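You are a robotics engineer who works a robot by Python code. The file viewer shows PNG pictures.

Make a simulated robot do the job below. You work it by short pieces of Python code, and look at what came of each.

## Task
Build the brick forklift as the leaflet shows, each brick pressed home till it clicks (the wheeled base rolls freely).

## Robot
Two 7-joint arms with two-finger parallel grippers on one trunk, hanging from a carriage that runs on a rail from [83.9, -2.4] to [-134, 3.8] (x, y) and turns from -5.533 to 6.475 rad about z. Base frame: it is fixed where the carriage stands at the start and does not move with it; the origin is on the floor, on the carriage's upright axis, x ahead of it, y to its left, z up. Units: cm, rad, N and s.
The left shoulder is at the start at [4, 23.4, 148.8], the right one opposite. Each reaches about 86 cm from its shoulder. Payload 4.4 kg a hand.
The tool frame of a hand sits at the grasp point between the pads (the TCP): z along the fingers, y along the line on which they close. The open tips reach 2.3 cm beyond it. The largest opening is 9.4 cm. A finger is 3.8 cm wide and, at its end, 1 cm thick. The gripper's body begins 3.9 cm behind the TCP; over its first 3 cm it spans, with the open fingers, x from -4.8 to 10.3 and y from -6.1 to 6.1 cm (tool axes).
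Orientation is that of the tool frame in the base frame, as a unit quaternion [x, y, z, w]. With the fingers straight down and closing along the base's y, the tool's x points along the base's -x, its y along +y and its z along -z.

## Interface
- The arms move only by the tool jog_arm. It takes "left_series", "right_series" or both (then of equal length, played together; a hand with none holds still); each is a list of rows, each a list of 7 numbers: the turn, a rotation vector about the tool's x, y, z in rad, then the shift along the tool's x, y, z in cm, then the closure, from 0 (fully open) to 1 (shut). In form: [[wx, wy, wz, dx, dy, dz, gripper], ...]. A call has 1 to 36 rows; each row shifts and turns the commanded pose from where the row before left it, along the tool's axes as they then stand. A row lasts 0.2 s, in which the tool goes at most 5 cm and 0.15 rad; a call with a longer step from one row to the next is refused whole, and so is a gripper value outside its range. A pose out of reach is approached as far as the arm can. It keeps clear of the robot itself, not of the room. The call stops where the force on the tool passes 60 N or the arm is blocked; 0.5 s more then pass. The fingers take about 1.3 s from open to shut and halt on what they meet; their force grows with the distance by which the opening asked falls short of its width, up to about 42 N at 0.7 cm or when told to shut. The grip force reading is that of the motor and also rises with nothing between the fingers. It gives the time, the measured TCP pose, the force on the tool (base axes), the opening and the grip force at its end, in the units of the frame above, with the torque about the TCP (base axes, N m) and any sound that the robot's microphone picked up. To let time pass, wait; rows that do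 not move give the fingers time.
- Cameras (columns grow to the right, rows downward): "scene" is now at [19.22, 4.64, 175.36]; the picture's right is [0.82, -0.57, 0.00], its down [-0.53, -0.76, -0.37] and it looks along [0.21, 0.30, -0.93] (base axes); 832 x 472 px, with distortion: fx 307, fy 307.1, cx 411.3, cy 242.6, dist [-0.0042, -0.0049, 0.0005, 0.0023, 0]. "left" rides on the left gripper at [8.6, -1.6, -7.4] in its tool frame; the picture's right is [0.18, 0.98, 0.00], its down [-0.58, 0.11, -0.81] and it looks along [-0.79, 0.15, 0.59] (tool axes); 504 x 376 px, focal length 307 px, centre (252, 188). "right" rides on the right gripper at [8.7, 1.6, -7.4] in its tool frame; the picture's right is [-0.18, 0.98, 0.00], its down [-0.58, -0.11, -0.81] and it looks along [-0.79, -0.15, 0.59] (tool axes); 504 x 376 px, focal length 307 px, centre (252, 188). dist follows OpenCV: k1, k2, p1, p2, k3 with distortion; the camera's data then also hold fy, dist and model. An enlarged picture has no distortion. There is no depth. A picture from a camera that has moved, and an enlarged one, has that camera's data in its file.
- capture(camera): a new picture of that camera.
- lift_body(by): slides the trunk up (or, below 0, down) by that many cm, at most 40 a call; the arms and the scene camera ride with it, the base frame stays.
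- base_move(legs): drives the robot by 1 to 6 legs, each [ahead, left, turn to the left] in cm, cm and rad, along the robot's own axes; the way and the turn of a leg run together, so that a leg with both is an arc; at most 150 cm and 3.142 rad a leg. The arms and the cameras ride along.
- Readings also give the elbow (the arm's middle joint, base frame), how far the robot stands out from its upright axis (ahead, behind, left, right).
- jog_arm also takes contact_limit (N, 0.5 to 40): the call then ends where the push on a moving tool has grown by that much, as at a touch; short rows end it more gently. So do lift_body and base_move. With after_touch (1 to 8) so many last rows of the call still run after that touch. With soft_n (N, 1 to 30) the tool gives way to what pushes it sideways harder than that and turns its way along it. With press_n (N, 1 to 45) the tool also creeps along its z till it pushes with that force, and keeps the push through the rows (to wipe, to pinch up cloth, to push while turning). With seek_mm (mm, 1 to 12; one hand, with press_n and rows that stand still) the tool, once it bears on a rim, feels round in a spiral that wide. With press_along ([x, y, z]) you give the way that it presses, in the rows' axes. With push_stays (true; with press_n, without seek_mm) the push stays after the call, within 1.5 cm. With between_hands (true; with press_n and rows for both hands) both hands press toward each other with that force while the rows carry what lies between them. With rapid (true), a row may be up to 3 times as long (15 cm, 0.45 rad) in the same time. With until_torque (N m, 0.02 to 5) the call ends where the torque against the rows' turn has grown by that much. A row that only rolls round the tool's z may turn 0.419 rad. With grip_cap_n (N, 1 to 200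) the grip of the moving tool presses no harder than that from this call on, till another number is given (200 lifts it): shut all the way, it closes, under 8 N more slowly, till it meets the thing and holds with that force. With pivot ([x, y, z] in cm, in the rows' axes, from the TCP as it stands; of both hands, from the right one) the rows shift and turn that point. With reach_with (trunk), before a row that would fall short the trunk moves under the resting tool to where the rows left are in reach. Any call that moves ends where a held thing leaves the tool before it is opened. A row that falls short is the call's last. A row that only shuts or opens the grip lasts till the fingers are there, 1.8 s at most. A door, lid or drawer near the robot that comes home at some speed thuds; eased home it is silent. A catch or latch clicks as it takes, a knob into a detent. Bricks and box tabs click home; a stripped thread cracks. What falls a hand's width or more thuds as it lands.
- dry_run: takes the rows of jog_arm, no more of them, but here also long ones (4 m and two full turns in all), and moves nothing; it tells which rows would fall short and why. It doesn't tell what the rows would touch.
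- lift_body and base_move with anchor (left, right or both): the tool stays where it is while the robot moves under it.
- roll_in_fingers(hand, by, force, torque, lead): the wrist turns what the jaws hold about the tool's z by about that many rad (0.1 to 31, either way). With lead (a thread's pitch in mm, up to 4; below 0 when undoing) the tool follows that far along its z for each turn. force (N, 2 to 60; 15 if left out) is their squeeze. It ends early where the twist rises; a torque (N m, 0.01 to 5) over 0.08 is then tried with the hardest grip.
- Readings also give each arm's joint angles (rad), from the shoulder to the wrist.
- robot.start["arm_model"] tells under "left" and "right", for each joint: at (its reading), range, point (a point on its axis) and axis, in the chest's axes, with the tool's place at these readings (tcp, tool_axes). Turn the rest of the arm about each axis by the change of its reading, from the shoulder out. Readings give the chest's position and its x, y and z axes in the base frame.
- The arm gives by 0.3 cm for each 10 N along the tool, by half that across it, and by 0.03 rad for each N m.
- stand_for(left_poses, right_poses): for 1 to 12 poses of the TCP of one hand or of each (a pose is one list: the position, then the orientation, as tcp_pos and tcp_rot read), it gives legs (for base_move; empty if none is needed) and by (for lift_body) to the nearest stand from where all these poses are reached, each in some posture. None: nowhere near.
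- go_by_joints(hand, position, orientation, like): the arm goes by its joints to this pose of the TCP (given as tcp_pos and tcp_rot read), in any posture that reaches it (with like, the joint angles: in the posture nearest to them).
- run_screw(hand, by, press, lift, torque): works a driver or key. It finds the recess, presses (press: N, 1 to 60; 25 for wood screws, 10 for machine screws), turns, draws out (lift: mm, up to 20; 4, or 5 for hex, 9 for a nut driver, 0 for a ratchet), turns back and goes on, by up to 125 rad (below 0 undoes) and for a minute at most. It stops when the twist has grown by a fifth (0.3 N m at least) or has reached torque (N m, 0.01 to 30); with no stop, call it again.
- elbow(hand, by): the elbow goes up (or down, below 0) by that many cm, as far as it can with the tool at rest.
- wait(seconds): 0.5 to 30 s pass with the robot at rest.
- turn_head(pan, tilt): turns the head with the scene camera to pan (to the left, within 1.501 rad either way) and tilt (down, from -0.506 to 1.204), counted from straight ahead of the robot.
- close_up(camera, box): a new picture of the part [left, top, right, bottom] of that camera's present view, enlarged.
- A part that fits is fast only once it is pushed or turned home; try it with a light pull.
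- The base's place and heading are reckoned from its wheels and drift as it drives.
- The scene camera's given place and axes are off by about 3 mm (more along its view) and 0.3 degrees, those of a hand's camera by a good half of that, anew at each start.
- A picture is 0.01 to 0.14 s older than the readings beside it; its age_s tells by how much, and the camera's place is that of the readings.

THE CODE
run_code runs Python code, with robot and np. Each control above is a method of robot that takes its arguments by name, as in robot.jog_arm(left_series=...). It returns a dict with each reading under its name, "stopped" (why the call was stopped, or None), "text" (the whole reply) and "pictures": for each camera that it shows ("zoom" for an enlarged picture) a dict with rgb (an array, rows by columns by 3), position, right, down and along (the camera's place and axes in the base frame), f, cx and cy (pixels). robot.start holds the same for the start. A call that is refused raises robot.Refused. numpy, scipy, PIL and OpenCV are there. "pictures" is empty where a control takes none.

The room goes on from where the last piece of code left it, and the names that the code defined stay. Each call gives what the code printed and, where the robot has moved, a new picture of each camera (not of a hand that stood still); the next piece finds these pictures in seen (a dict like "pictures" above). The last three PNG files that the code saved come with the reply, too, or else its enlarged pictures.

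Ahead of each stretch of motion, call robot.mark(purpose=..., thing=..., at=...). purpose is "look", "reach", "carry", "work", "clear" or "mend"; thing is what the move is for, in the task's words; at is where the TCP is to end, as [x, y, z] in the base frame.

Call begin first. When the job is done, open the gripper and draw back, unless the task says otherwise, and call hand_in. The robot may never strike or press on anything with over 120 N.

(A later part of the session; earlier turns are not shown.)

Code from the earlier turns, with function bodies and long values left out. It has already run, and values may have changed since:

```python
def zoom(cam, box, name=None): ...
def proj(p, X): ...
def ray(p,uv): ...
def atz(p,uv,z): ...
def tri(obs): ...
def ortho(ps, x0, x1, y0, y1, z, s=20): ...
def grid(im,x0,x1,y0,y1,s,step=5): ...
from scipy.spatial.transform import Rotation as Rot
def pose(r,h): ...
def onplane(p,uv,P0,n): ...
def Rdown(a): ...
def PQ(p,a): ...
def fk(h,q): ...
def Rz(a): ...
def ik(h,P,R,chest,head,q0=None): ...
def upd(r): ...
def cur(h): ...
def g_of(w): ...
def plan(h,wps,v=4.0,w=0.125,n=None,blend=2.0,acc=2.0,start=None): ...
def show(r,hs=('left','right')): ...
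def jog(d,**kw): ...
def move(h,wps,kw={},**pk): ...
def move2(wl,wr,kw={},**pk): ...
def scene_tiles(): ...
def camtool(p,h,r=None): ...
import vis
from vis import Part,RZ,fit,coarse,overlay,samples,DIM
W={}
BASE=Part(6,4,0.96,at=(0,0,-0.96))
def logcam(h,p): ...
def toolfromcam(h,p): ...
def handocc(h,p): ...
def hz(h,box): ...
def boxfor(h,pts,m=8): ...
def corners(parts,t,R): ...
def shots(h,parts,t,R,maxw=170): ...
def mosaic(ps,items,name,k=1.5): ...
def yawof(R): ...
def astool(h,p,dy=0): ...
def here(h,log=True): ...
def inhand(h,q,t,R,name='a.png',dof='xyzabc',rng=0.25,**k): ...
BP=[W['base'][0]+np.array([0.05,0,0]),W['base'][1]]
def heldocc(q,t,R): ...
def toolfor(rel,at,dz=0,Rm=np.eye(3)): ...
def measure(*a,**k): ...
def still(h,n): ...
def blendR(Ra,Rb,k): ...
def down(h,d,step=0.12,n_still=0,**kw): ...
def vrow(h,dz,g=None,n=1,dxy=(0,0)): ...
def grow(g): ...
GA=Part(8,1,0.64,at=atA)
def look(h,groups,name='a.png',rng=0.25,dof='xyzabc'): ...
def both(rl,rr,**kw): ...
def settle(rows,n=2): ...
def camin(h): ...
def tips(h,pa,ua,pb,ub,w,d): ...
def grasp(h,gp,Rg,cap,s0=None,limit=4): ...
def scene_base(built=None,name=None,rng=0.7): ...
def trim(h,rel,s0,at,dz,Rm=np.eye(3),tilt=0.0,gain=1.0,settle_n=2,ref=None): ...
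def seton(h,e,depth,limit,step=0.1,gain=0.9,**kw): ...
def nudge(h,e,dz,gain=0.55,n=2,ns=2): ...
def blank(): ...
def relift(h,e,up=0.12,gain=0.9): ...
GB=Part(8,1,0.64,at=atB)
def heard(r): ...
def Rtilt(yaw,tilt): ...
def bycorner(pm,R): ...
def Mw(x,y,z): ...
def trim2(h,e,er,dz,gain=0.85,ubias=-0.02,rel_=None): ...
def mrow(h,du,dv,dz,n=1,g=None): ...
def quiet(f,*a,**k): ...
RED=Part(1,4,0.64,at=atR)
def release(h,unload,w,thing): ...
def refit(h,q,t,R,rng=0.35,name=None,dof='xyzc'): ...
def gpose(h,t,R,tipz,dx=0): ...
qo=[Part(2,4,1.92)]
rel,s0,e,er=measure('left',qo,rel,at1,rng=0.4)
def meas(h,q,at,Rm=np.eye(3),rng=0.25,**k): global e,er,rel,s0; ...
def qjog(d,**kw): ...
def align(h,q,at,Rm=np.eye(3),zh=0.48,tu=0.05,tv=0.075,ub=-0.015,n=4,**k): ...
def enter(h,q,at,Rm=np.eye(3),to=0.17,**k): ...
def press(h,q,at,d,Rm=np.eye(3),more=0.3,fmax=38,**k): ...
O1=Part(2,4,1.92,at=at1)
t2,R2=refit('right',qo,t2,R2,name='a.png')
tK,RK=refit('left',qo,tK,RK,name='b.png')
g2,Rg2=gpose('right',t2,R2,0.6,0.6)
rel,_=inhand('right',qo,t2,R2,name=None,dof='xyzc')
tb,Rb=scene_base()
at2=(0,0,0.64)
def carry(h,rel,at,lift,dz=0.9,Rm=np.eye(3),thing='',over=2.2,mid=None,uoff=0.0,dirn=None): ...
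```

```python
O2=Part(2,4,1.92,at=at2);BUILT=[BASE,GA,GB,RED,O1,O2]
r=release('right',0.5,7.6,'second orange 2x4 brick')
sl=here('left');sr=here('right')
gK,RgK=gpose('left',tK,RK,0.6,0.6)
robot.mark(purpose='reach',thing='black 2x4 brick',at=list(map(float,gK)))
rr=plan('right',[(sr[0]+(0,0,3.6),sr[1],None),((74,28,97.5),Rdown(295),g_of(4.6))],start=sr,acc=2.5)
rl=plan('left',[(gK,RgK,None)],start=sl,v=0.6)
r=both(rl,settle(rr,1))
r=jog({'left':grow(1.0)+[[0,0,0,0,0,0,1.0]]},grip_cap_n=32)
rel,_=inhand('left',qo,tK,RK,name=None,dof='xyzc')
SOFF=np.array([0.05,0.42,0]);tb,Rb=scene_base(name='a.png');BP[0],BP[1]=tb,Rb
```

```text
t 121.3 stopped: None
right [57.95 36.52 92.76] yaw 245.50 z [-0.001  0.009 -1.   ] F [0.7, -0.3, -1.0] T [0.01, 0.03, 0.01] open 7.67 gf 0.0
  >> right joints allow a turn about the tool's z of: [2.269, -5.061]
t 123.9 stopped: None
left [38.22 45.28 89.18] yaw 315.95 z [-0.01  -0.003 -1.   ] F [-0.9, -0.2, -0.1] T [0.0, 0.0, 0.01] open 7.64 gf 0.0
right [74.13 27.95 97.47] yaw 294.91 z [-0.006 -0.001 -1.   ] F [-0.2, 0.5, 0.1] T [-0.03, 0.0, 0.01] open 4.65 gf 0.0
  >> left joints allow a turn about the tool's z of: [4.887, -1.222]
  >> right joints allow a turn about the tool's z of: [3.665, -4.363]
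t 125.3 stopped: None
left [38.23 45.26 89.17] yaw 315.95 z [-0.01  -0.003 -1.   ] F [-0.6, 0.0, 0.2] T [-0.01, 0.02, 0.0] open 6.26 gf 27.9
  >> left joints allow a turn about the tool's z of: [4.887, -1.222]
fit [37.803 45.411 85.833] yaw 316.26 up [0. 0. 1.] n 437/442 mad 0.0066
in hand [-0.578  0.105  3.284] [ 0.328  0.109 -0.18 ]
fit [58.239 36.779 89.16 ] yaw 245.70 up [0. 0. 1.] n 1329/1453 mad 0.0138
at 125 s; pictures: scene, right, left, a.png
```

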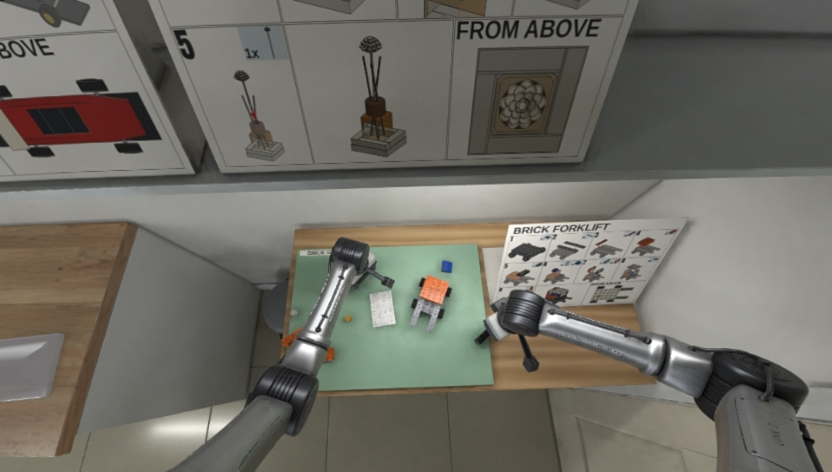

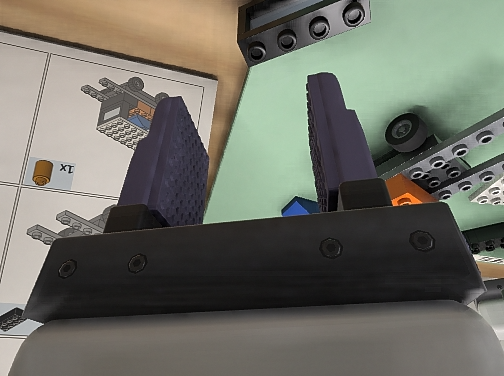

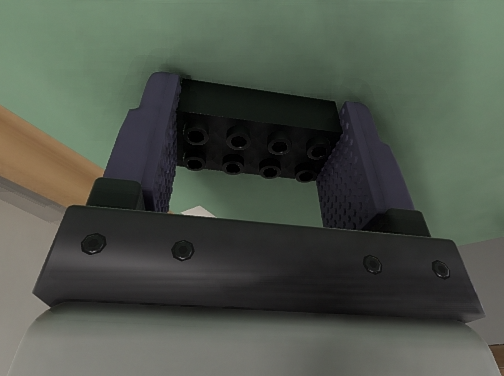

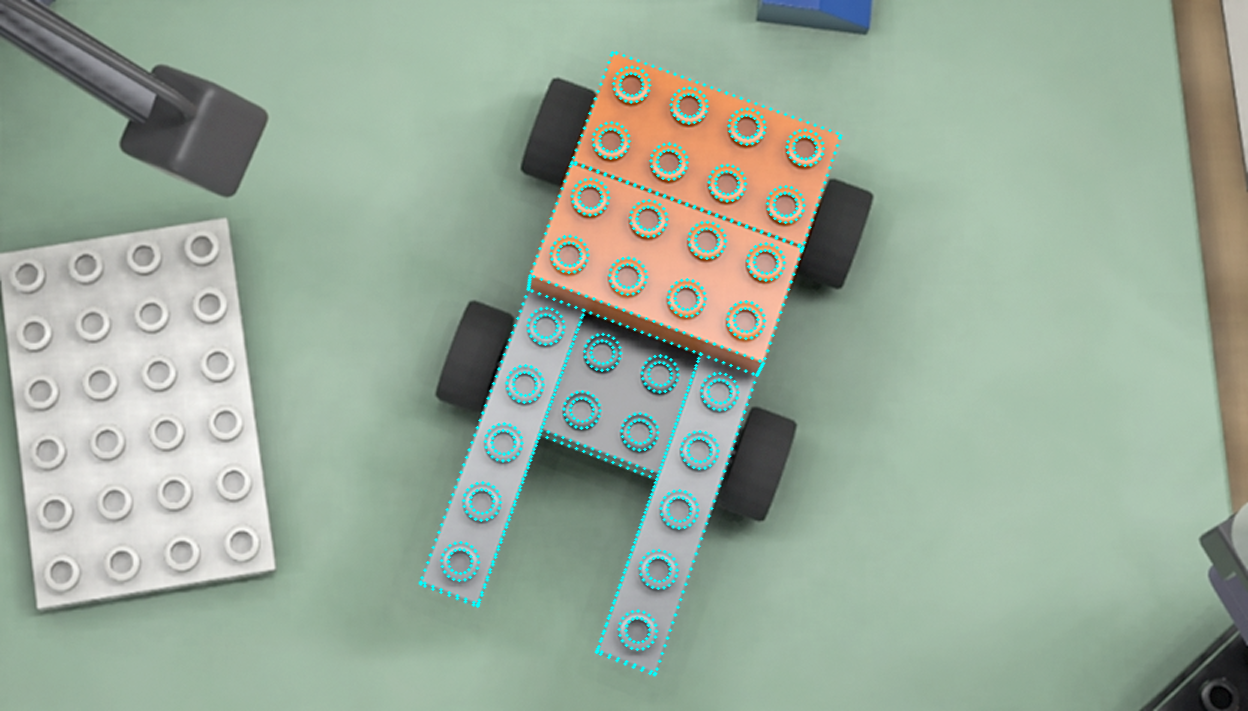

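```python
atK=(3.2,0,0.64)
r=carry('left',rel,atK,6.5,dz=0.85,thing='black 2x4 brick',uoff=0.5,over=2.6,dirn=(0.6,-0.8))
meas('left',qo,atK,rng=0.4,name='a.png')
```

```text
t 129.4 stopped: None
left [56.57 33.46 93.9 ] yaw 245.41 z [-0.004  0.007 -1.   ] F [-0.4, -1.0, -0.7] T [0.03, 0.06, -0.01] open 6.26 gf 28.2
  >> left joints allow a turn about the tool's z of: [4.538, -0.873]
  e [ 0.432 -0.042  0.851] deg [-0.144 -0.089 -0.33 ] mad [0.0065, 0.0077] ['506/523', '568/587'] inhand [-0.542  0.094  3.257]
at 129 s; pictures: scene, left, a.png
```

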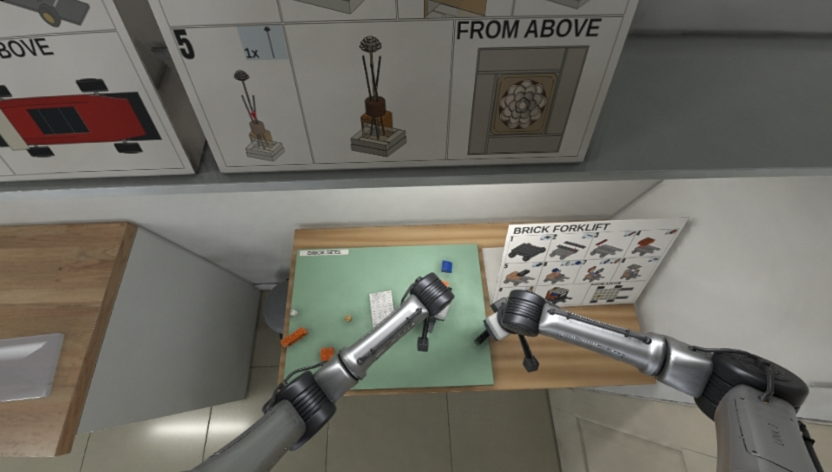

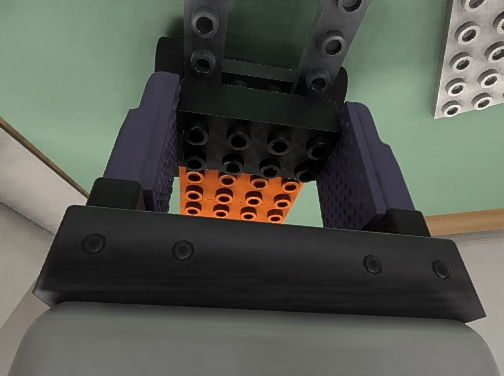

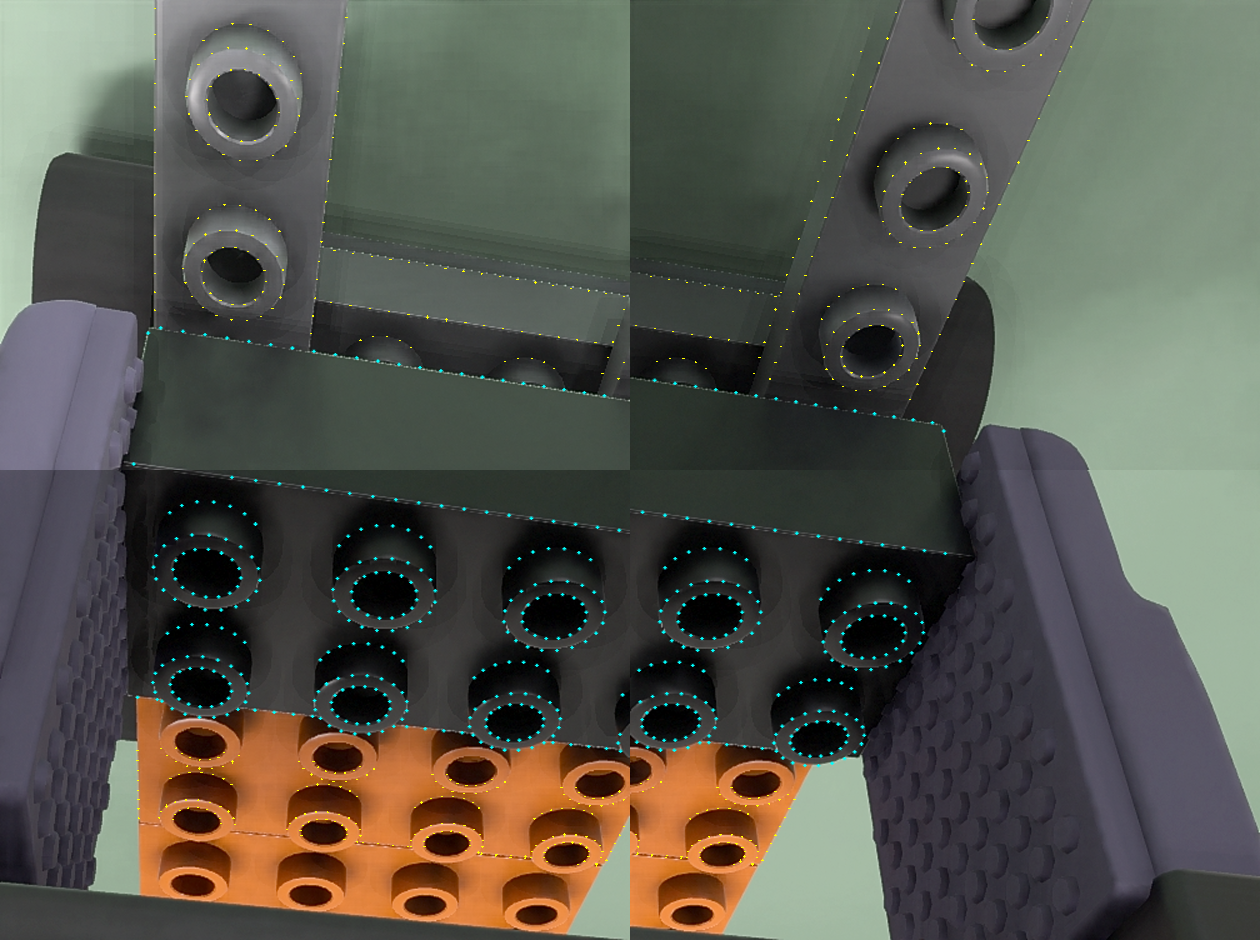

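```python
def trim2(h,e,er,dz,gain=0.85,ubias=-0.02,rel_=None):
    t,R=cur(h);lat=-gain*(BP[1]@np.array([e[0]-ubias,e[1],0]));lat[2]=0
    dyaw=-np.radians(er[2]) if abs(er[2])>0.3 else 0.0
    Rn=Rot.from_rotvec([0,0,dyaw]).as_matrix()@R
    c=(rel_ or rel)[0];piv=R@c-Rn@c;drop=np.array([0,0,dz-e[2]])
    rows=plan(h,[(t+piv+lat+drop,Rn,None)],start=(t,R),v=0.25,acc=2)
    return jog({h:settle(rows,2)})
def align(h,q,at,Rm=np.eye(3),zh=0.51,tu=0.042,tv=0.07,ub=-0.03,n=4,yawtol=0.6,**k):
    ok=lambda: e[2]<zh+0.12 and abs(e[0]-ub)<tu and abs(e[1])<tv and abs(er[2])<yawtol
    for i in range(n):
        if ok(): return True
        ee=e.copy();er2=er*(1 if yawtol<5 else 0)
        du=ee[0]-ub;ee[0]=ub+(0 if abs(du)<0.025 else 0.92*du)
        ee[1]=0 if abs(ee[1])<0.04 else ee[1]*(0.7 if abs(ee[1])>0.2 else 0.55)
        quiet(trim2,h,ee,er2,zh if abs(e[2]-zh)>0.05 else e[2],gain=1,ubias=ub);meas(h,q,at,Rm,**k)
    return ok()
def seat(h,q,at,thing,Rm=np.eye(3),d=0.8,to=0.2,ak={},**k):
    if not align(h,q,at,Rm,**ak,**k): print('not aligned');return False,0
    robot.mark(purpose='work',thing=thing,at=list(map(float,toolfor(rel,at,0,Rm)[0])))
    if not enter(h,q,at,Rm,to=to,**k): print('not entered');return False,0
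    return press(h,q,at,d,Rm,**k)
print(seat('left',qo,atK,'black 2x4 brick'));blank()
```

```text
e [0.021 0.127 0.642] deg [-0.111 -0.034 -0.335] mad [0.0068, 0.0079] ['482/498', '577/586'] inhand [-0.544  0.096  3.261]
  e [-0.031 -0.002  0.528] deg [-0.139 -0.08   0.223] mad [0.0068, 0.0079] ['474/492', '525/543'] inhand [-0.546  0.098  3.263]
  t 133.1 F [-2.0, 0.5, 4.5] T [0.02, -0.02, -0.04]  
  e [-0.024 -0.004  0.299] deg [-0.142 -0.034  0.021] mad [0.0064, 0.0077] ['485/502', '506/514'] inhand [-0.543  0.098  3.262]
  t 134.6 F [-1.6, 1.2, 13.3] T [-0.01, 0.05, -0.01]  CLICK
  e [-0.03   0.003 -0.01 ] deg [ 0.025  0.21  -0.078] mad [0.0075, 0.0074] ['462/476', '491/497'] inhand [-0.545  0.092  3.253]
(True, 13.3)
at 135 s; pictures: scene, left, z.png
```

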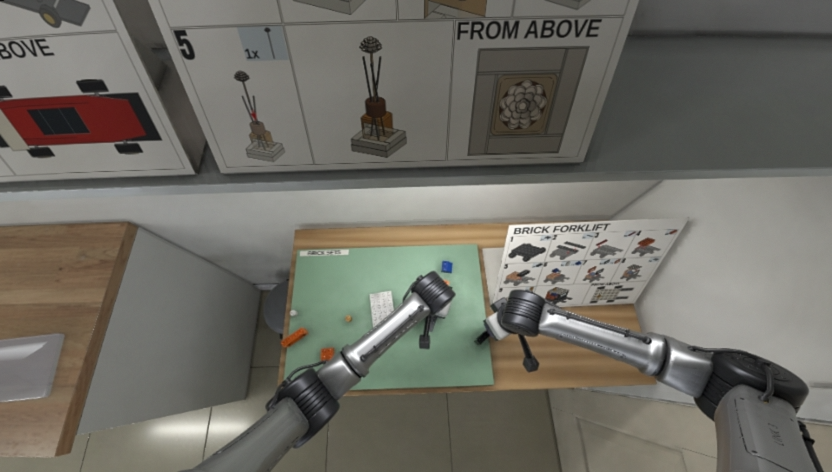

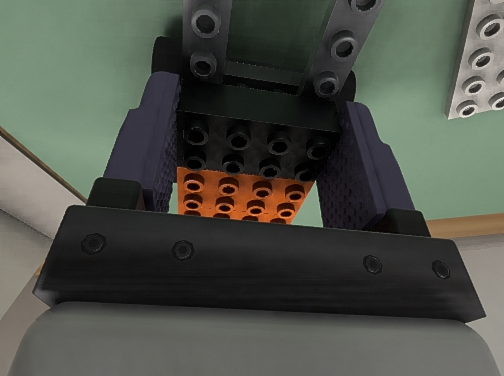

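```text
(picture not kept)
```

```python
BK=Part(2,4,1.92,at=atK);BUILT=[BASE,GA,GB,RED,O1,O2,BK]
r=release('left',0.35,7.6,'black 2x4 brick')
qr1=[Part(1,1,1.92,'round')];tW,RW=W['white'][0]+(0.27,0.45,0.05),RZ(240)
g,Rg=gpose('left',tW,RW,0.65,-1.0)
robot.mark(purpose='reach',thing='white round brick',at=list(map(float,g)))
s0=here('left')
r=jog({'left':settle(plan('left',[(s0[0]+(0,0,3.4),s0[1],None),(s0[0]+(-10,0.5,3.4),Rg,None),(g+(1.5,0,4.4),Rg,g_of(3.4)),(g+(0,0,2.3),Rg,None)],start=s0,acc=2.5),3)})
tW,RW=refit('left',qr1,tW,RW,name='a.png',dof='xyz')
```

```text
t 135.6 stopped: None
left [56.85 34.07 92.67] yaw 245.92 z [-0.     0.004 -1.   ] F [0.3, -0.2, -0.8] T [-0.01, 0.0, -0.05] open 7.64 gf 0.1
  >> left joints allow a turn about the tool's z of: [4.363, -0.873]
t 138.8 stopped: None
left [19.57 36.19 91.27] yaw 240.00 z [-0.     0.004 -1.   ] F [0.1, 0.2, 0.6] T [0.0, -0.02, 0.0] open 3.36 gf 0.0
  >> left joints allow a turn about the tool's z of: [3.491, -3.84]
fit [19.018 35.563 85.9  ] yaw 240.00 up [0. 0. 1.] n 124/126 mad 0.0062
at 139 s; pictures: scene, left, a.png
```

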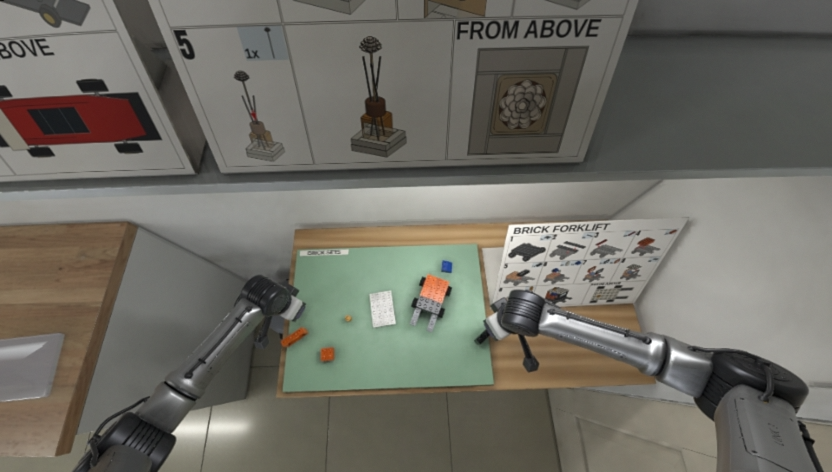

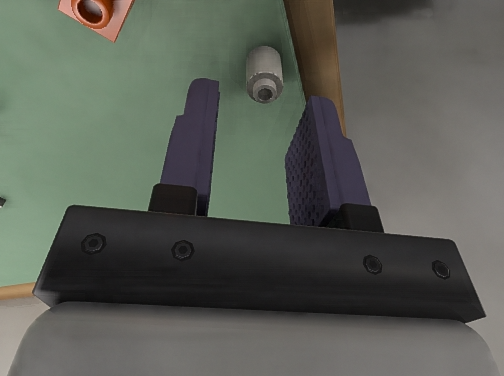

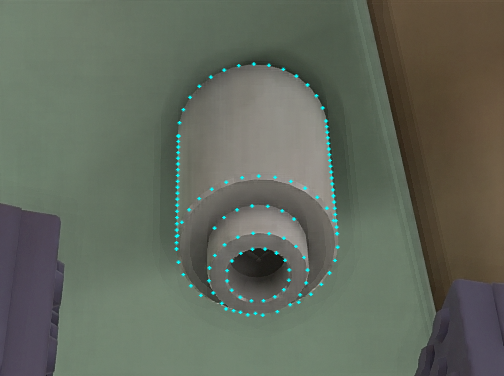

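```python
g,Rg=gpose('left',tW,RW,0.65,-1.0)
assert grasp('left',g,Rg,24)
rel,_=inhand('left',qr1,tW,RW,name='b.png',dof='xyz');rel=(rel[0],np.diag([1.,-1,-1]))
tb,Rb=scene_base();BP[0],BP[1]=tb,Rb
atW=(2.4,-0.8,2.56)
r=carry('left',rel,atW,7.5,dz=0.85,thing='white round brick',over=2.0)
meas('left',qr1,atW,rng=0.4,name='a.png',hdof='xyz')
```

```text
t 140.4 stopped: None
left [19.44 36.28 89.07] yaw 240.26 z [ 0.002 -0.003 -1.   ] F [0.2, 0.0, -0.9] T [0.0, 0.03, 0.0] open 3.36 gf 0.1
  >> left joints allow a turn about the tool's z of: [3.491, -3.84]
t 142.1 stopped: None
left [19.44 36.28 89.06] yaw 240.26 z [ 0.002 -0.003 -1.   ] F [0.3, 0.2, 0.1] T [-0.02, 0.02, -0.01] open 1.49 gf 20.8
  >> left joints allow a turn about the tool's z of: [3.491, -3.84]
fit [18.893 35.538 85.971] yaw 240.00 up [0. 0. 1.] n 60/61 mad 0.0074
in hand [0.901 0.123 3.214] [-0.204 -0.055  0.262]
fit [58.345 37.034 89.16 ] yaw 245.86 up [0. 0. 1.] n 1381/1481 mad 0.0142
t 146.1 stopped: None
left [57.05 36.31 95.44] yaw 245.51 z [-0.008  0.002 -1.   ] F [-0.4, 0.3, 0.0] T [0.04, 0.03, 0.02] open 1.49 gf 21.2
  >> left joints allow a turn about the tool's z of: [4.189, -0.873]
  e [0.088 0.043 0.547] deg [-0.482 -0.262 -0.403] mad [0.0071, 0.0067] ['66/68', '439/453'] inhand [0.897 0.114 3.226]
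at 146 s; pictures: scene, left, b.png, a.png
```

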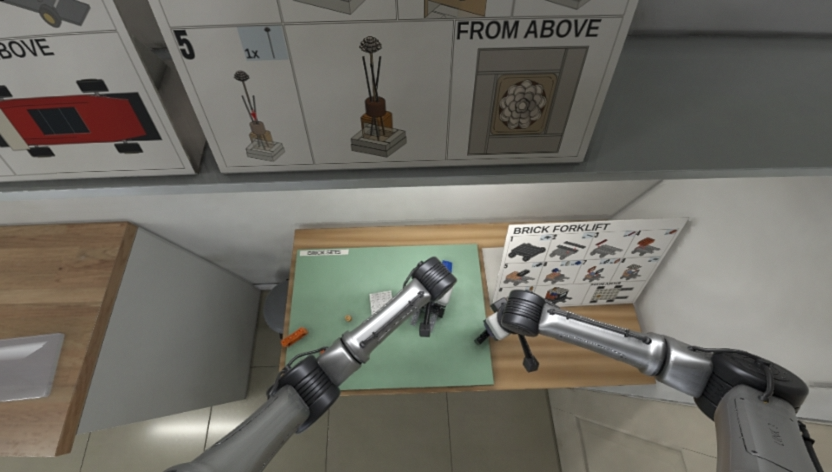

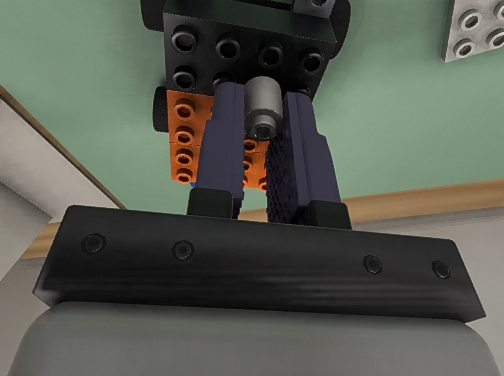

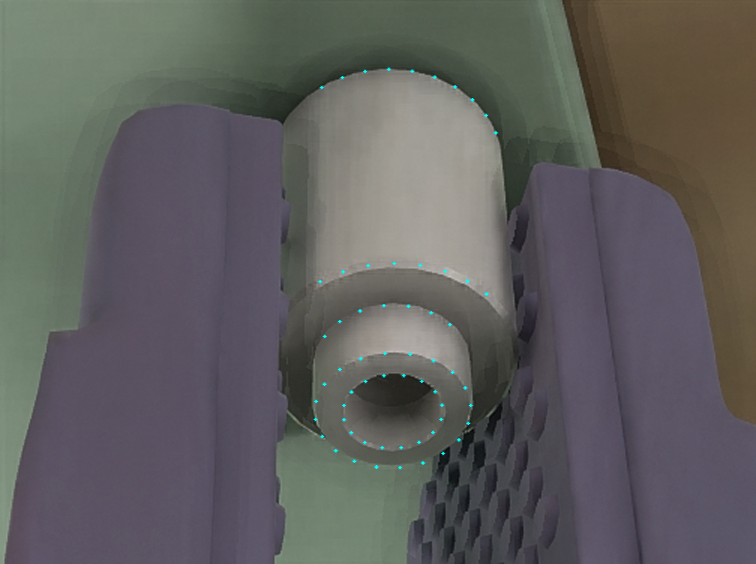

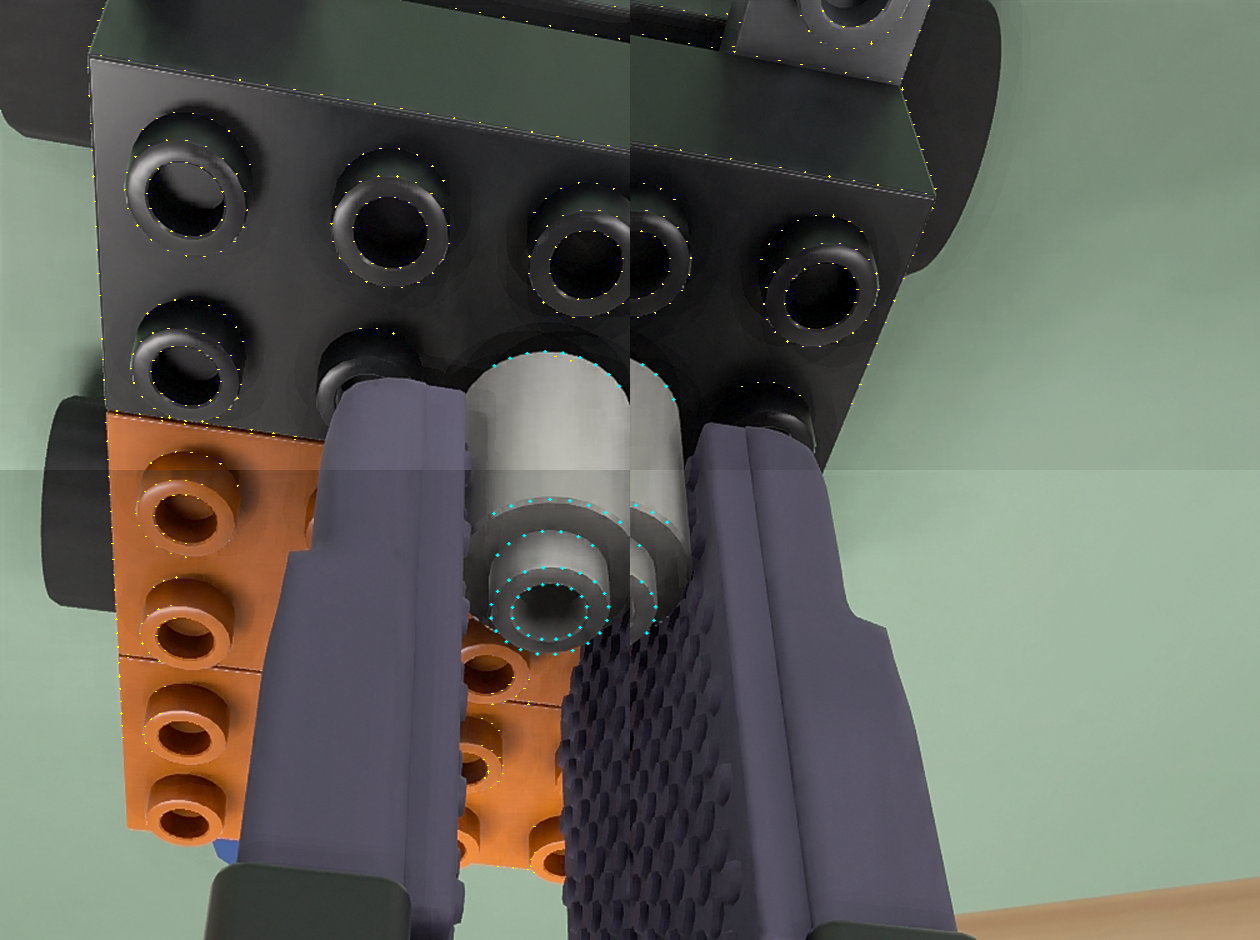

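```python
print(seat('left',qr1,atW,'white round brick',d=0.55,to=0.22,ak=dict(yawtol=10,ub=-0.02),hdof='xyz'));blank()
```

```text
e [-0.054  0.081  0.667] deg [-0.52  -0.303 -0.352] mad [0.0078, 0.0068] ['60/61', '436/449'] inhand [0.911 0.11  3.206]
  e [-0.165  0.012  0.507] deg [-0.555 -0.29  -0.36 ] mad [0.0072, 0.0071] ['60/60', '436/445'] inhand [0.9   0.115 3.224]
  e [-0.027 -0.051  0.353] deg [-0.509 -0.243 -0.399] mad [0.0074, 0.0061] ['61/61', '441/450'] inhand [0.9   0.117 3.222]
  t 150.3 F [-1.0, -0.2, 0.5] T [-0.01, -0.04, 0.02]  
  e [-0.023 -0.02   0.348] deg [-0.552 -0.228 -0.403] mad [0.0067, 0.0066] ['70/70', '432/453'] inhand [0.901 0.116 3.222]
not entered
(False, 0)
at 150 s; pictures: scene, z.png
```

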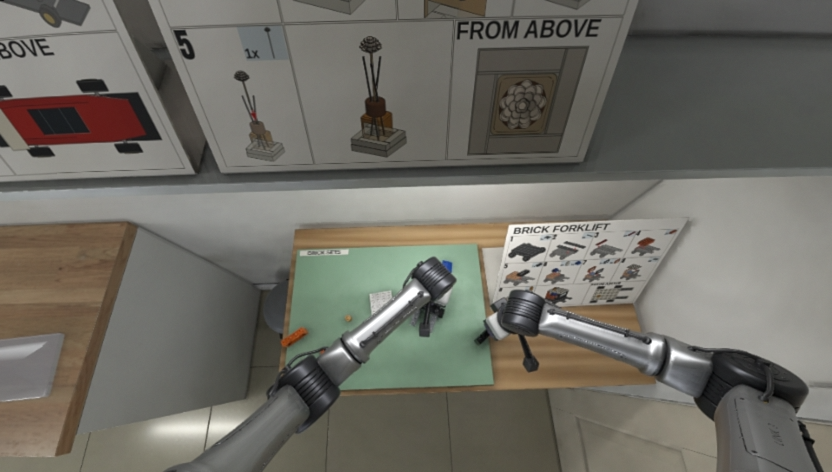

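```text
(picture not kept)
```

```python
r=qjog({'left':vrow('left',-0.28,None,2)+still('left',1)});meas('left',qr1,atW,hdof='xyz')
if not heard(r) and e[2]<0.3: print(press('left',qr1,atW,0.4,hdof='xyz',fmax=30))
blank()
```

```text
t 151.0 F [-1.0, 1.5, 4.1] T [-0.04, -0.01, -0.02]  
  e [-0.057 -0.011  0.235] deg [-0.536 -0.296 -0.371] mad [0.0082, 0.0069] ['60/61', '424/440'] inhand [0.91  0.11  3.207]
  t 152.0 F [-0.3, -0.3, 6.9] T [-0.07, 0.04, -0.02]  CLICK
  e [-0.083 -0.018 -0.072] deg [-0.436 -0.266 -0.393] mad [0.0068, 0.0071] ['64/65', '430/443'] inhand [0.883 0.117 3.241]
(True, 6.9)
at 152 s; pictures: scene, left, z.png
```

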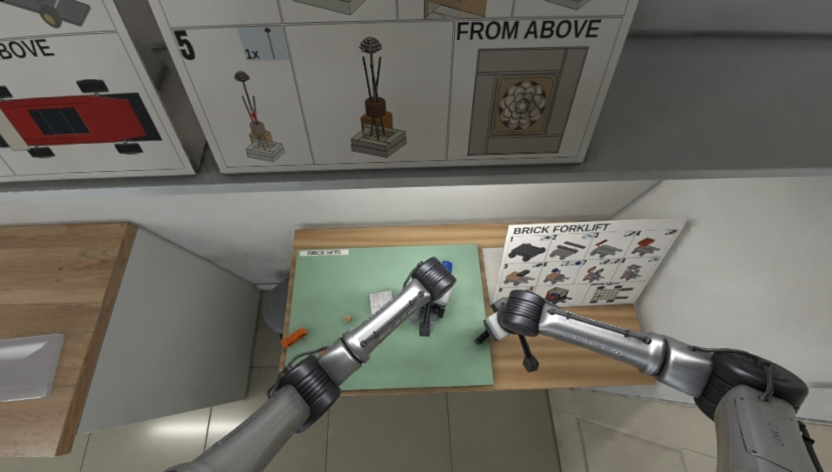

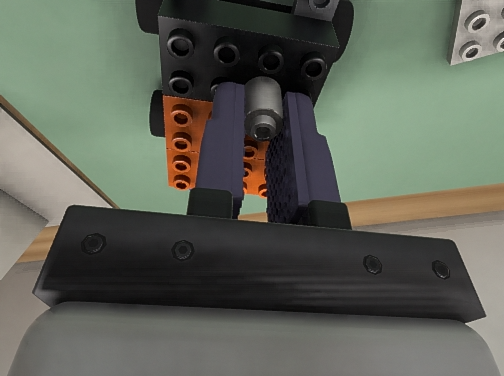

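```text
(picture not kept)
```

```python
WR=Part(1,1,1.92,'round',at=atW);BUILT=[BASE,GA,GB,RED,O1,O2,BK,WR]
r=release('left',0.15,3.0,'white round brick')
qw=[Part(4,1,3.84)];tO,RO=W['owin'][0]+(0.25,0.47,0.05),RZ(212.5)
g,Rg=gpose('left',tO,RO,2.65,0)
robot.mark(purpose='reach',thing='orange window',at=list(map(float,g)))
s0=here('left')
r=jog({'left':settle(plan('left',[(s0[0]+(0,0,3.2),s0[1],None),(g+(1.5,0.3,4.6),Rg,g_of(3.4)),(g+(0,0,2.4),Rg,None)],start=s0,acc=2.5),2)})
tO,RO=refit('left',qw,tO,RO,name='a.png')
tb,Rb=scene_base();BP[0],BP[1]=tb,Rb
qs=[Part(2,2,1.92,'slope')];tS,RS=W['slope'][0]+(0.03,0.4,0.12),RZ(348.9)
gS,RgS=gpose('right',tS,RS,0.8,-0.7)
def toM(P): return (np.array(P)-BP[0])@BP[1]
for nm,pts in dict(tip=[(x,2.1+1.0,2.5) for x in (-1.9,1.9)],upper=[(x,2.1+1.6,0.2) for x in (-1.9,1.9)],bracket=[(x,2.1+1.9,-2.3) for x in (-2.1,2.1)],body=[(x,6.1,-3.9) for x in (-3.3,3.3)],cam=[(10.4,y,-7.4) for y in (0,3.4)]).items():
    P=np.array(pts)@RgS.T+gS;print(nm,toM(P).round(2).tolist(),P.round(1).tolist())
```

```text
t 153.0 stopped: None
left [57.   36.42 94.74] yaw 246.17 z [-0.008 -0.003 -1.   ] F [-0.4, -0.7, -0.1] T [-0.01, 0.02, 0.01] open 2.98 gf 0.1
  >> left joints allow a turn about the tool's z of: [4.189, -0.873]
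t 156.3 stopped: None
left [20.16 29.03 93.51] yaw 212.16 z [ 0.005  0.004 -1.   ] F [0.0, -0.9, 1.7] T [0.0, 0.0, 0.03] open 3.38 gf 0.1
  >> left joints allow a turn about the tool's z of: [3.665, -4.189]
fit [20.147 28.82  86.02 ] yaw 212.56 up [0. 0. 1.] n 288/306 mad 0.0067
fit [58.295 36.876 89.16 ] yaw 245.84 up [0. 0. 1.] n 1410/1503 mad 0.0141
tip [[-6.8, -0.56, -2.38], [-7.66, 3.14, -2.38]] [[60.6, 43.7, 86.8], [64.3, 43.0, 86.8]]
upper [[-6.21, -0.42, -0.08], [-7.07, 3.28, -0.08]] [[60.5, 43.1, 89.1], [64.2, 42.4, 89.1]]
bracket [[-5.87, -0.55, 2.42], [-6.82, 3.54, 2.42]] [[60.2, 42.9, 91.6], [64.4, 42.1, 91.6]]
body [[-3.56, -1.24, 4.02], [-5.05, 5.18, 4.02]] [[58.7, 41.1, 93.2], [65.1, 39.8, 93.2]]
cam [[-12.6, 10.72, 7.52], [-9.28, 11.49, 7.52]] [[73.3, 44.4, 96.7], [72.6, 41.1, 96.7]]
at 156 s; pictures: scene, left, a.png
```

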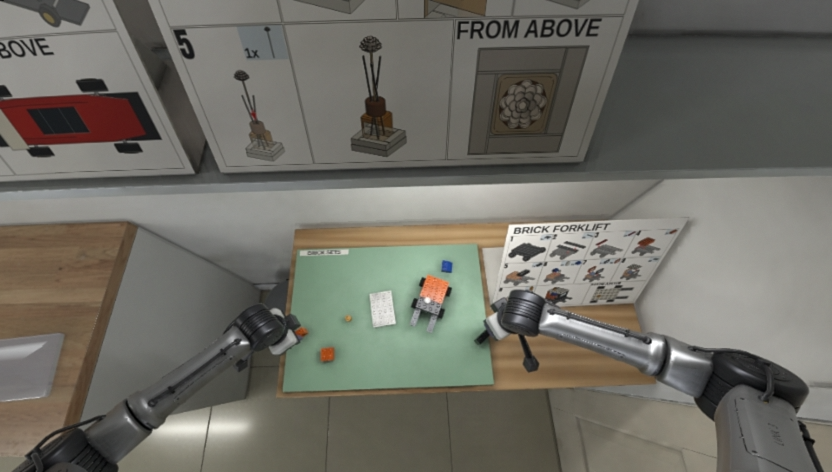

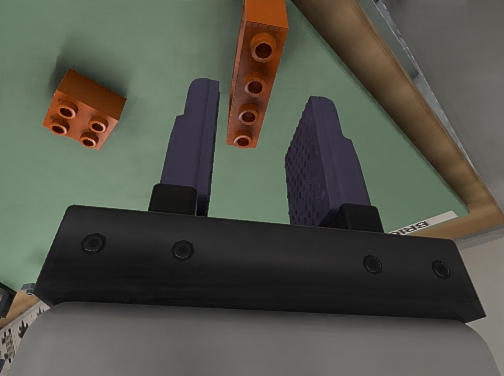

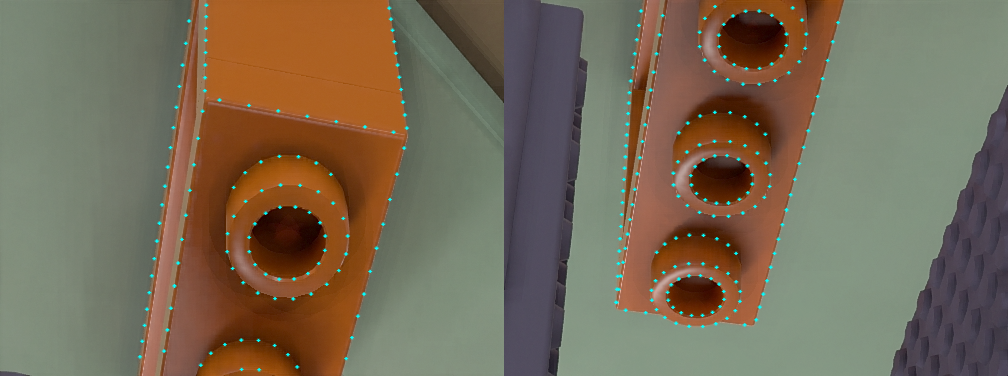

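```python
robot.mark(purpose='reach',thing='blue slope',at=list(map(float,gS)))
s0=here('right')
rr=settle(plan('right',[((65.5,38,97.8),Rdown(305),g_of(4.2)),(gS+(-0.3,-0.5,6.5),Rdown(343),None),(gS+(0,0,2.3),RgS,None)],start=s0,acc=2.5,v=3.5),2)
print(robot.dry_run(right_series=rr)['text'])
r=jog({'right':rr});print(r['right_elbow'])
tS,RS=refit('right',qs,tS,RS,name='a.png')
```

```text
every row is in reach
t 159.4 stopped: None
right [63.12 46.24 91.49] yaw 349.09 z [ 0.     0.004 -1.   ] F [0.9, -0.8, 0.2] T [-0.02, -0.01, -0.01] open 4.24 gf 0.1
  >> right joints allow a turn about the tool's z of: [4.189, -2.618]
[84.06, 26.54, 123.39]
fit [63.537 46.122 86.002] yaw 348.91 up [0. 0. 1.] n 159/166 mad 0.0075
at 159 s; pictures: scene, right, a.png
```

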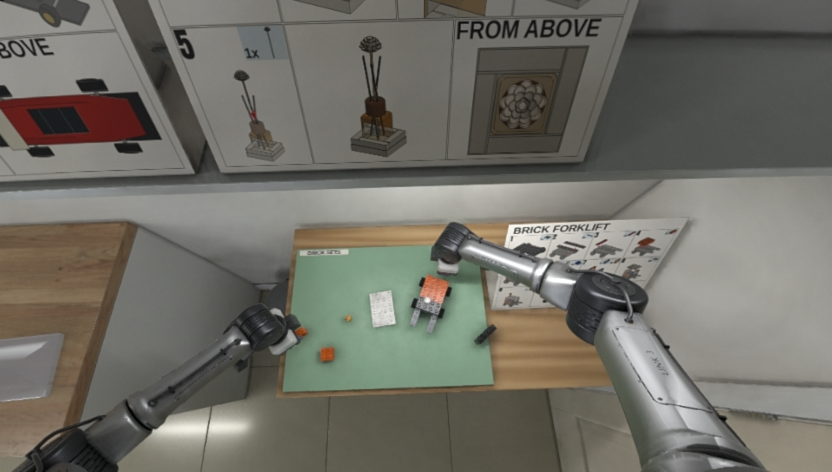

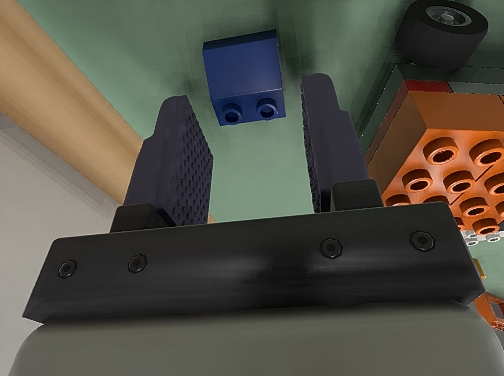

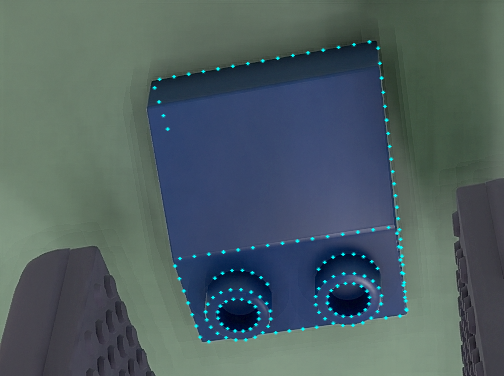

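```python
p=shots('right',qs,tS,RS)[0]
lip=[(onplane(p,uv,tS+RS[:,0]*1.58,RS[:,0])-tS)@RS for uv in ((147,108),(380,69))];print(lip)
LIP=float(np.mean([l[2] for l in lip]))
class Slope(Part):
    def __init__(s,at=(0,0,0)): Part.__init__(s,2,2,1.92,'slope',at)
    def moved(s,at): return Slope(at)
    def boxes(s):
        a=1.58;L=[(s.at+(-a,-a,0),s.at+(0,a,s.h))]
        for x in (0.4,0.8,1.2,a): L.append((s.at+(-a,-a,0),s.at+(x,a,s.h+(LIP-s.h)*x/a)))
        return L
    def feats(s,cam):
        F=Part.feats(s,cam);a=1.58;o=s.at
        F.append(vis.seg(o+(a,-a,LIP),o+(a,a,LIP))+(3,))
        for b in (-a,a):
            F.append(vis.seg(o+(a,b,LIP),o+(0,b,s.h))+(3,));F.append(vis.seg(o+(a,b,0),o+(a,b,LIP),0.1)+(5,))
        return F
qs=[Slope()];tS,RS=refit('right',qs,tS,RS,rng=0.12)
gS,RgS=gpose('right',tS,RS,0.78,-0.6)
assert grasp('right',gS,RgS,28)
rel,_=inhand('right',qs,tS,RS,name='b.png',dof='xyzc')
atS=(-1.6,0,2.56);BP[0]=BP[0]+(-0.05,0,0.12)
s0=here('right')
r=carry('right',rel,atS,7.6,dz=0.95,thing='blue slope',over=1.6,mid=[(s0[0]+(-1.2,-2,8.2),Rdown(325),None)])
meas('right',qs,atS,rng=0.4,name='a.png')
```

```text
[array([1.58 , 1.285, 1.091]), array([ 1.58 , -1.784,  1.114])]
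fit [63.538 46.121 86.005] yaw 348.88 up [0. 0. 1.] n 193/215 mad 0.0076
t 160.9 stopped: None
right [62.89 46.57 89.39] yaw 349.09 z [-0.002 -0.002 -1.   ] F [-0.6, 0.0, 0.4] T [0.01, -0.05, 0.01] open 4.24 gf 0.1
  >> right joints allow a turn about the tool's z of: [4.189, -2.618]
t 162.2 stopped: None
right [62.87 46.56 89.39] yaw 349.09 z [-0.002 -0.002 -1.   ] F [0.1, -0.2, -0.2] T [-0.04, -0.01, 0.02] open 3.06 gf 24.1
  >> right joints allow a turn about the tool's z of: [4.189, -2.618]
fit [63.685 46.441 85.992] yaw 348.94 up [0. 0. 1.] n 144/165 mad 0.0051
in hand [ 0.808 -0.019  3.429] [ 0.172 -0.011  0.138]
t 167.2 stopped: None
right [59.2  39.56 96.31] yaw 245.92 z [-0.002 -0.001 -1.   ] F [0.1, -1.1, -0.3] T [0.04, 0.01, 0.0] open 3.06 gf 24.2
  >> right joints allow a turn about the tool's z of: [2.269, -5.061]
  e [-0.117  0.01   1.018] deg [ 0.206 -1.11  -0.17 ] mad [0.0045, 0.0064] ['163/200', '374/389'] inhand [ 0.851 -0.017  3.404]
at 167 s; pictures: scene, right, b.png, a.png
```

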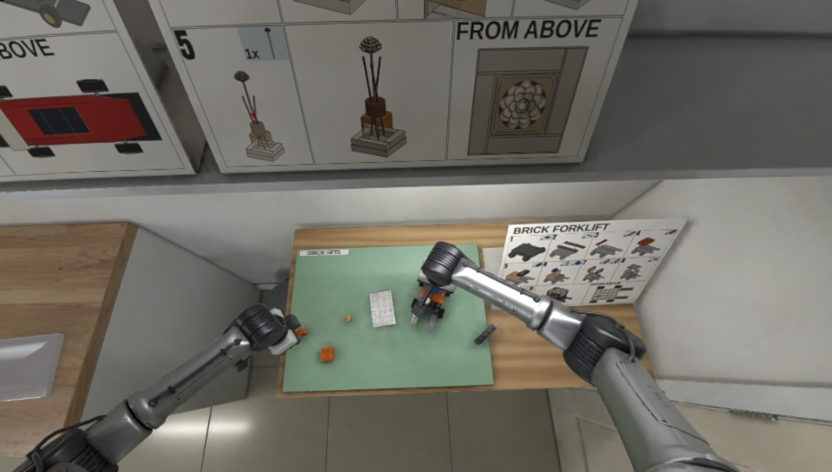

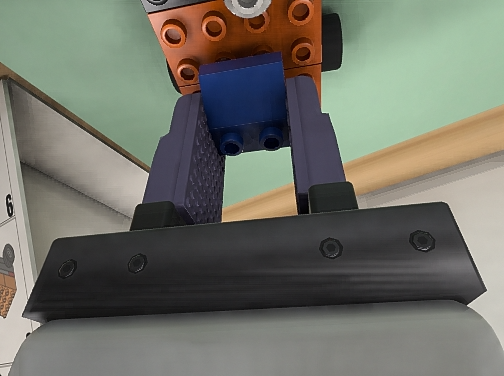

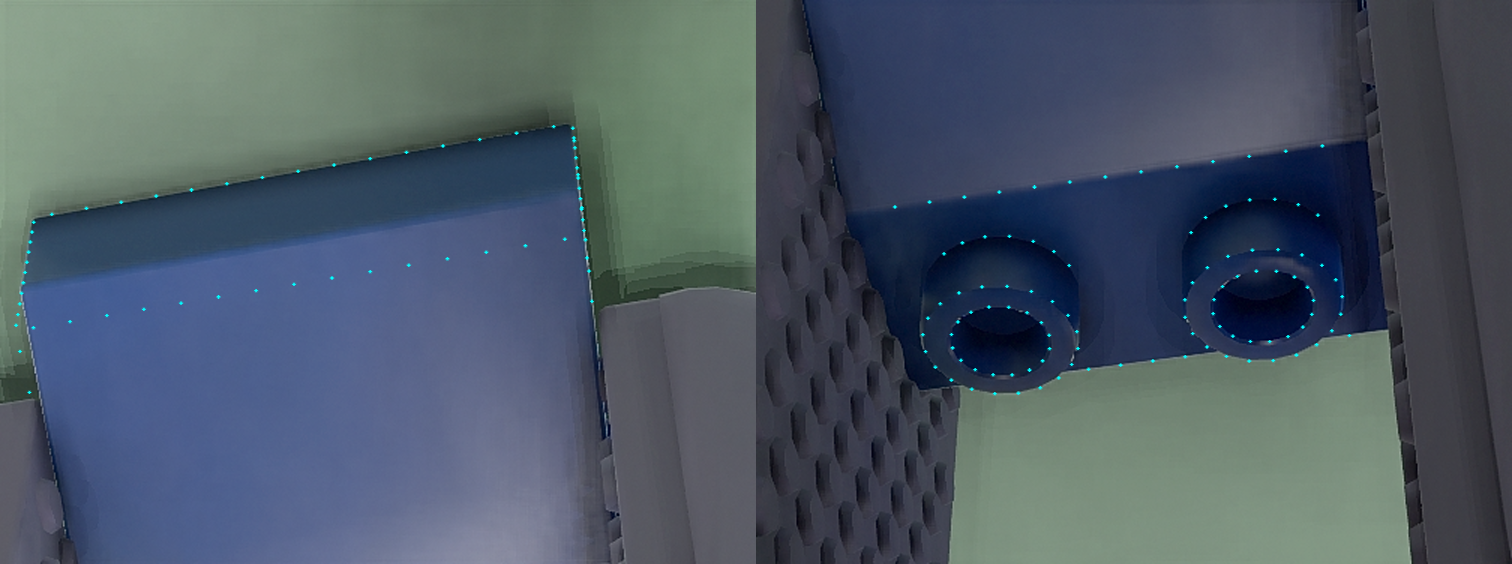

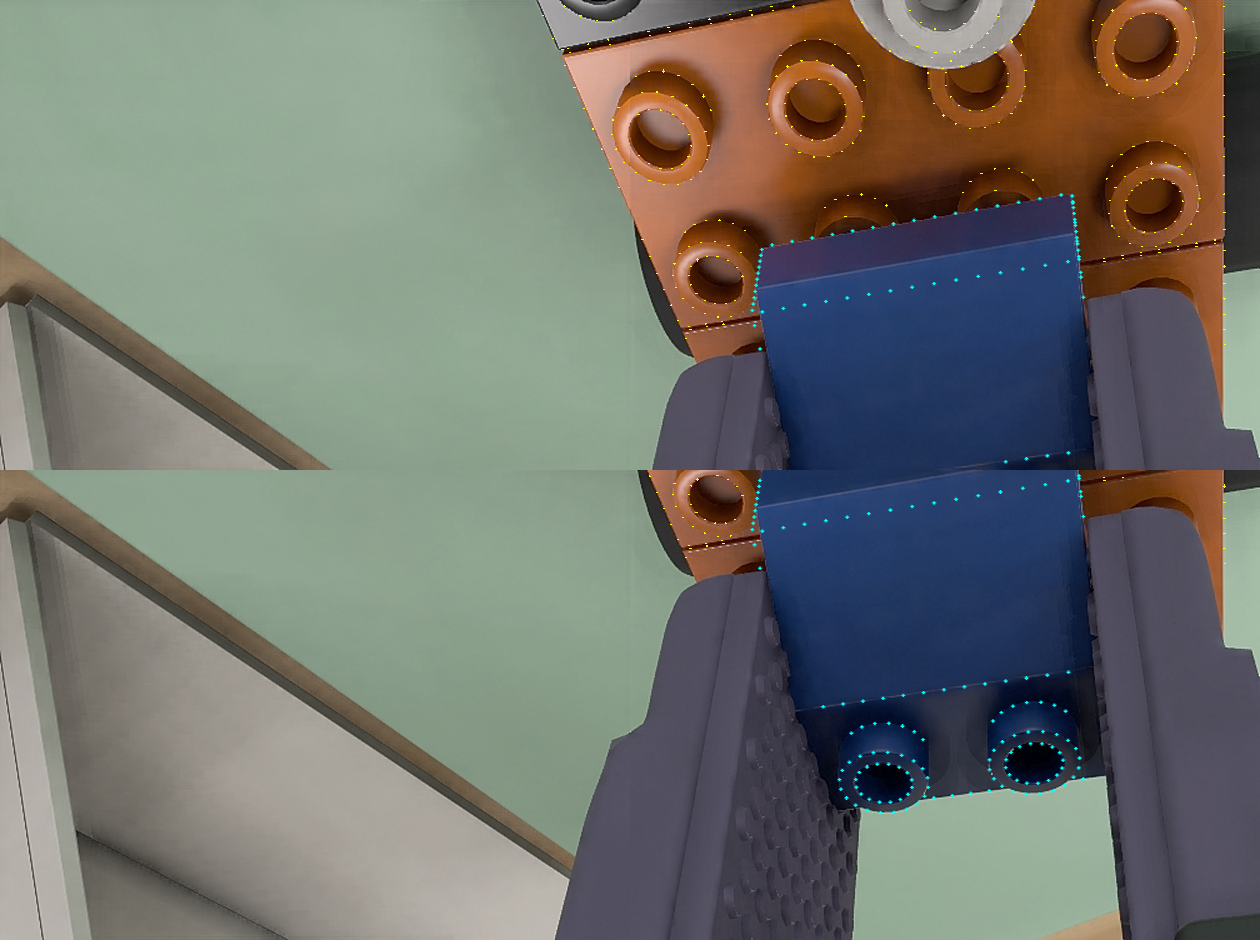

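```python
LIP=0.66
rel=(np.array([0.81,-0.019,3.43]),Rot.from_rotvec(np.radians([0.1,0,0.1])).as_matrix()@np.diag([1.,-1,-1]))
meas('right',qs,atS,hdof='xyzc',name='a.png')
print(seat('right',qs,atS,'blue slope',d=0.8,to=0.17,ak=dict(ub=-0.035),hdof='xyzc'))
```

```text
e [-0.134  0.005  1.032] deg [ 0.043 -0.072  0.23 ] mad [0.0075, 0.0067] ['173/178', '379/392'] inhand [ 0.835 -0.012  3.388]
  e [-0.14   0.031  0.466] deg [0.067 0.009 0.146] mad [0.0077, 0.0065] ['176/181', '389/402'] inhand [ 0.834 -0.013  3.39 ]
  e [0.008 0.064 0.482] deg [0.115 0.005 0.205] mad [0.008, 0.0073] ['180/182', '384/393'] inhand [ 0.84  -0.013  3.381]
  e [-0.003  0.062  0.481] deg [0.099 0.004 0.236] mad [0.0078, 0.0069] ['179/181', '377/388'] inhand [ 0.837 -0.013  3.386]
  t 171.6 F [-0.5, 0.4, 3.2] T [-0.03, 0.01, -0.02]  
  e [-0.04   0.004  0.307] deg [ 0.144 -0.101 -0.122] mad [0.0078, 0.0069] ['173/176', '379/399'] inhand [ 0.831 -0.015  3.396]
  t 173.1 F [3.2, -2.6, 15.0] T [-0.16, -0.04, -0.01]  CLICK
  e [-0.05   0.004 -0.033] deg [ 0.053 -0.133  0.   ] mad [0.0067, 0.0065] ['180/185', '399/415'] inhand [ 0.816 -0.02   3.408]
(True, 15.0)
at 173 s; pictures: scene, right, a.png
```

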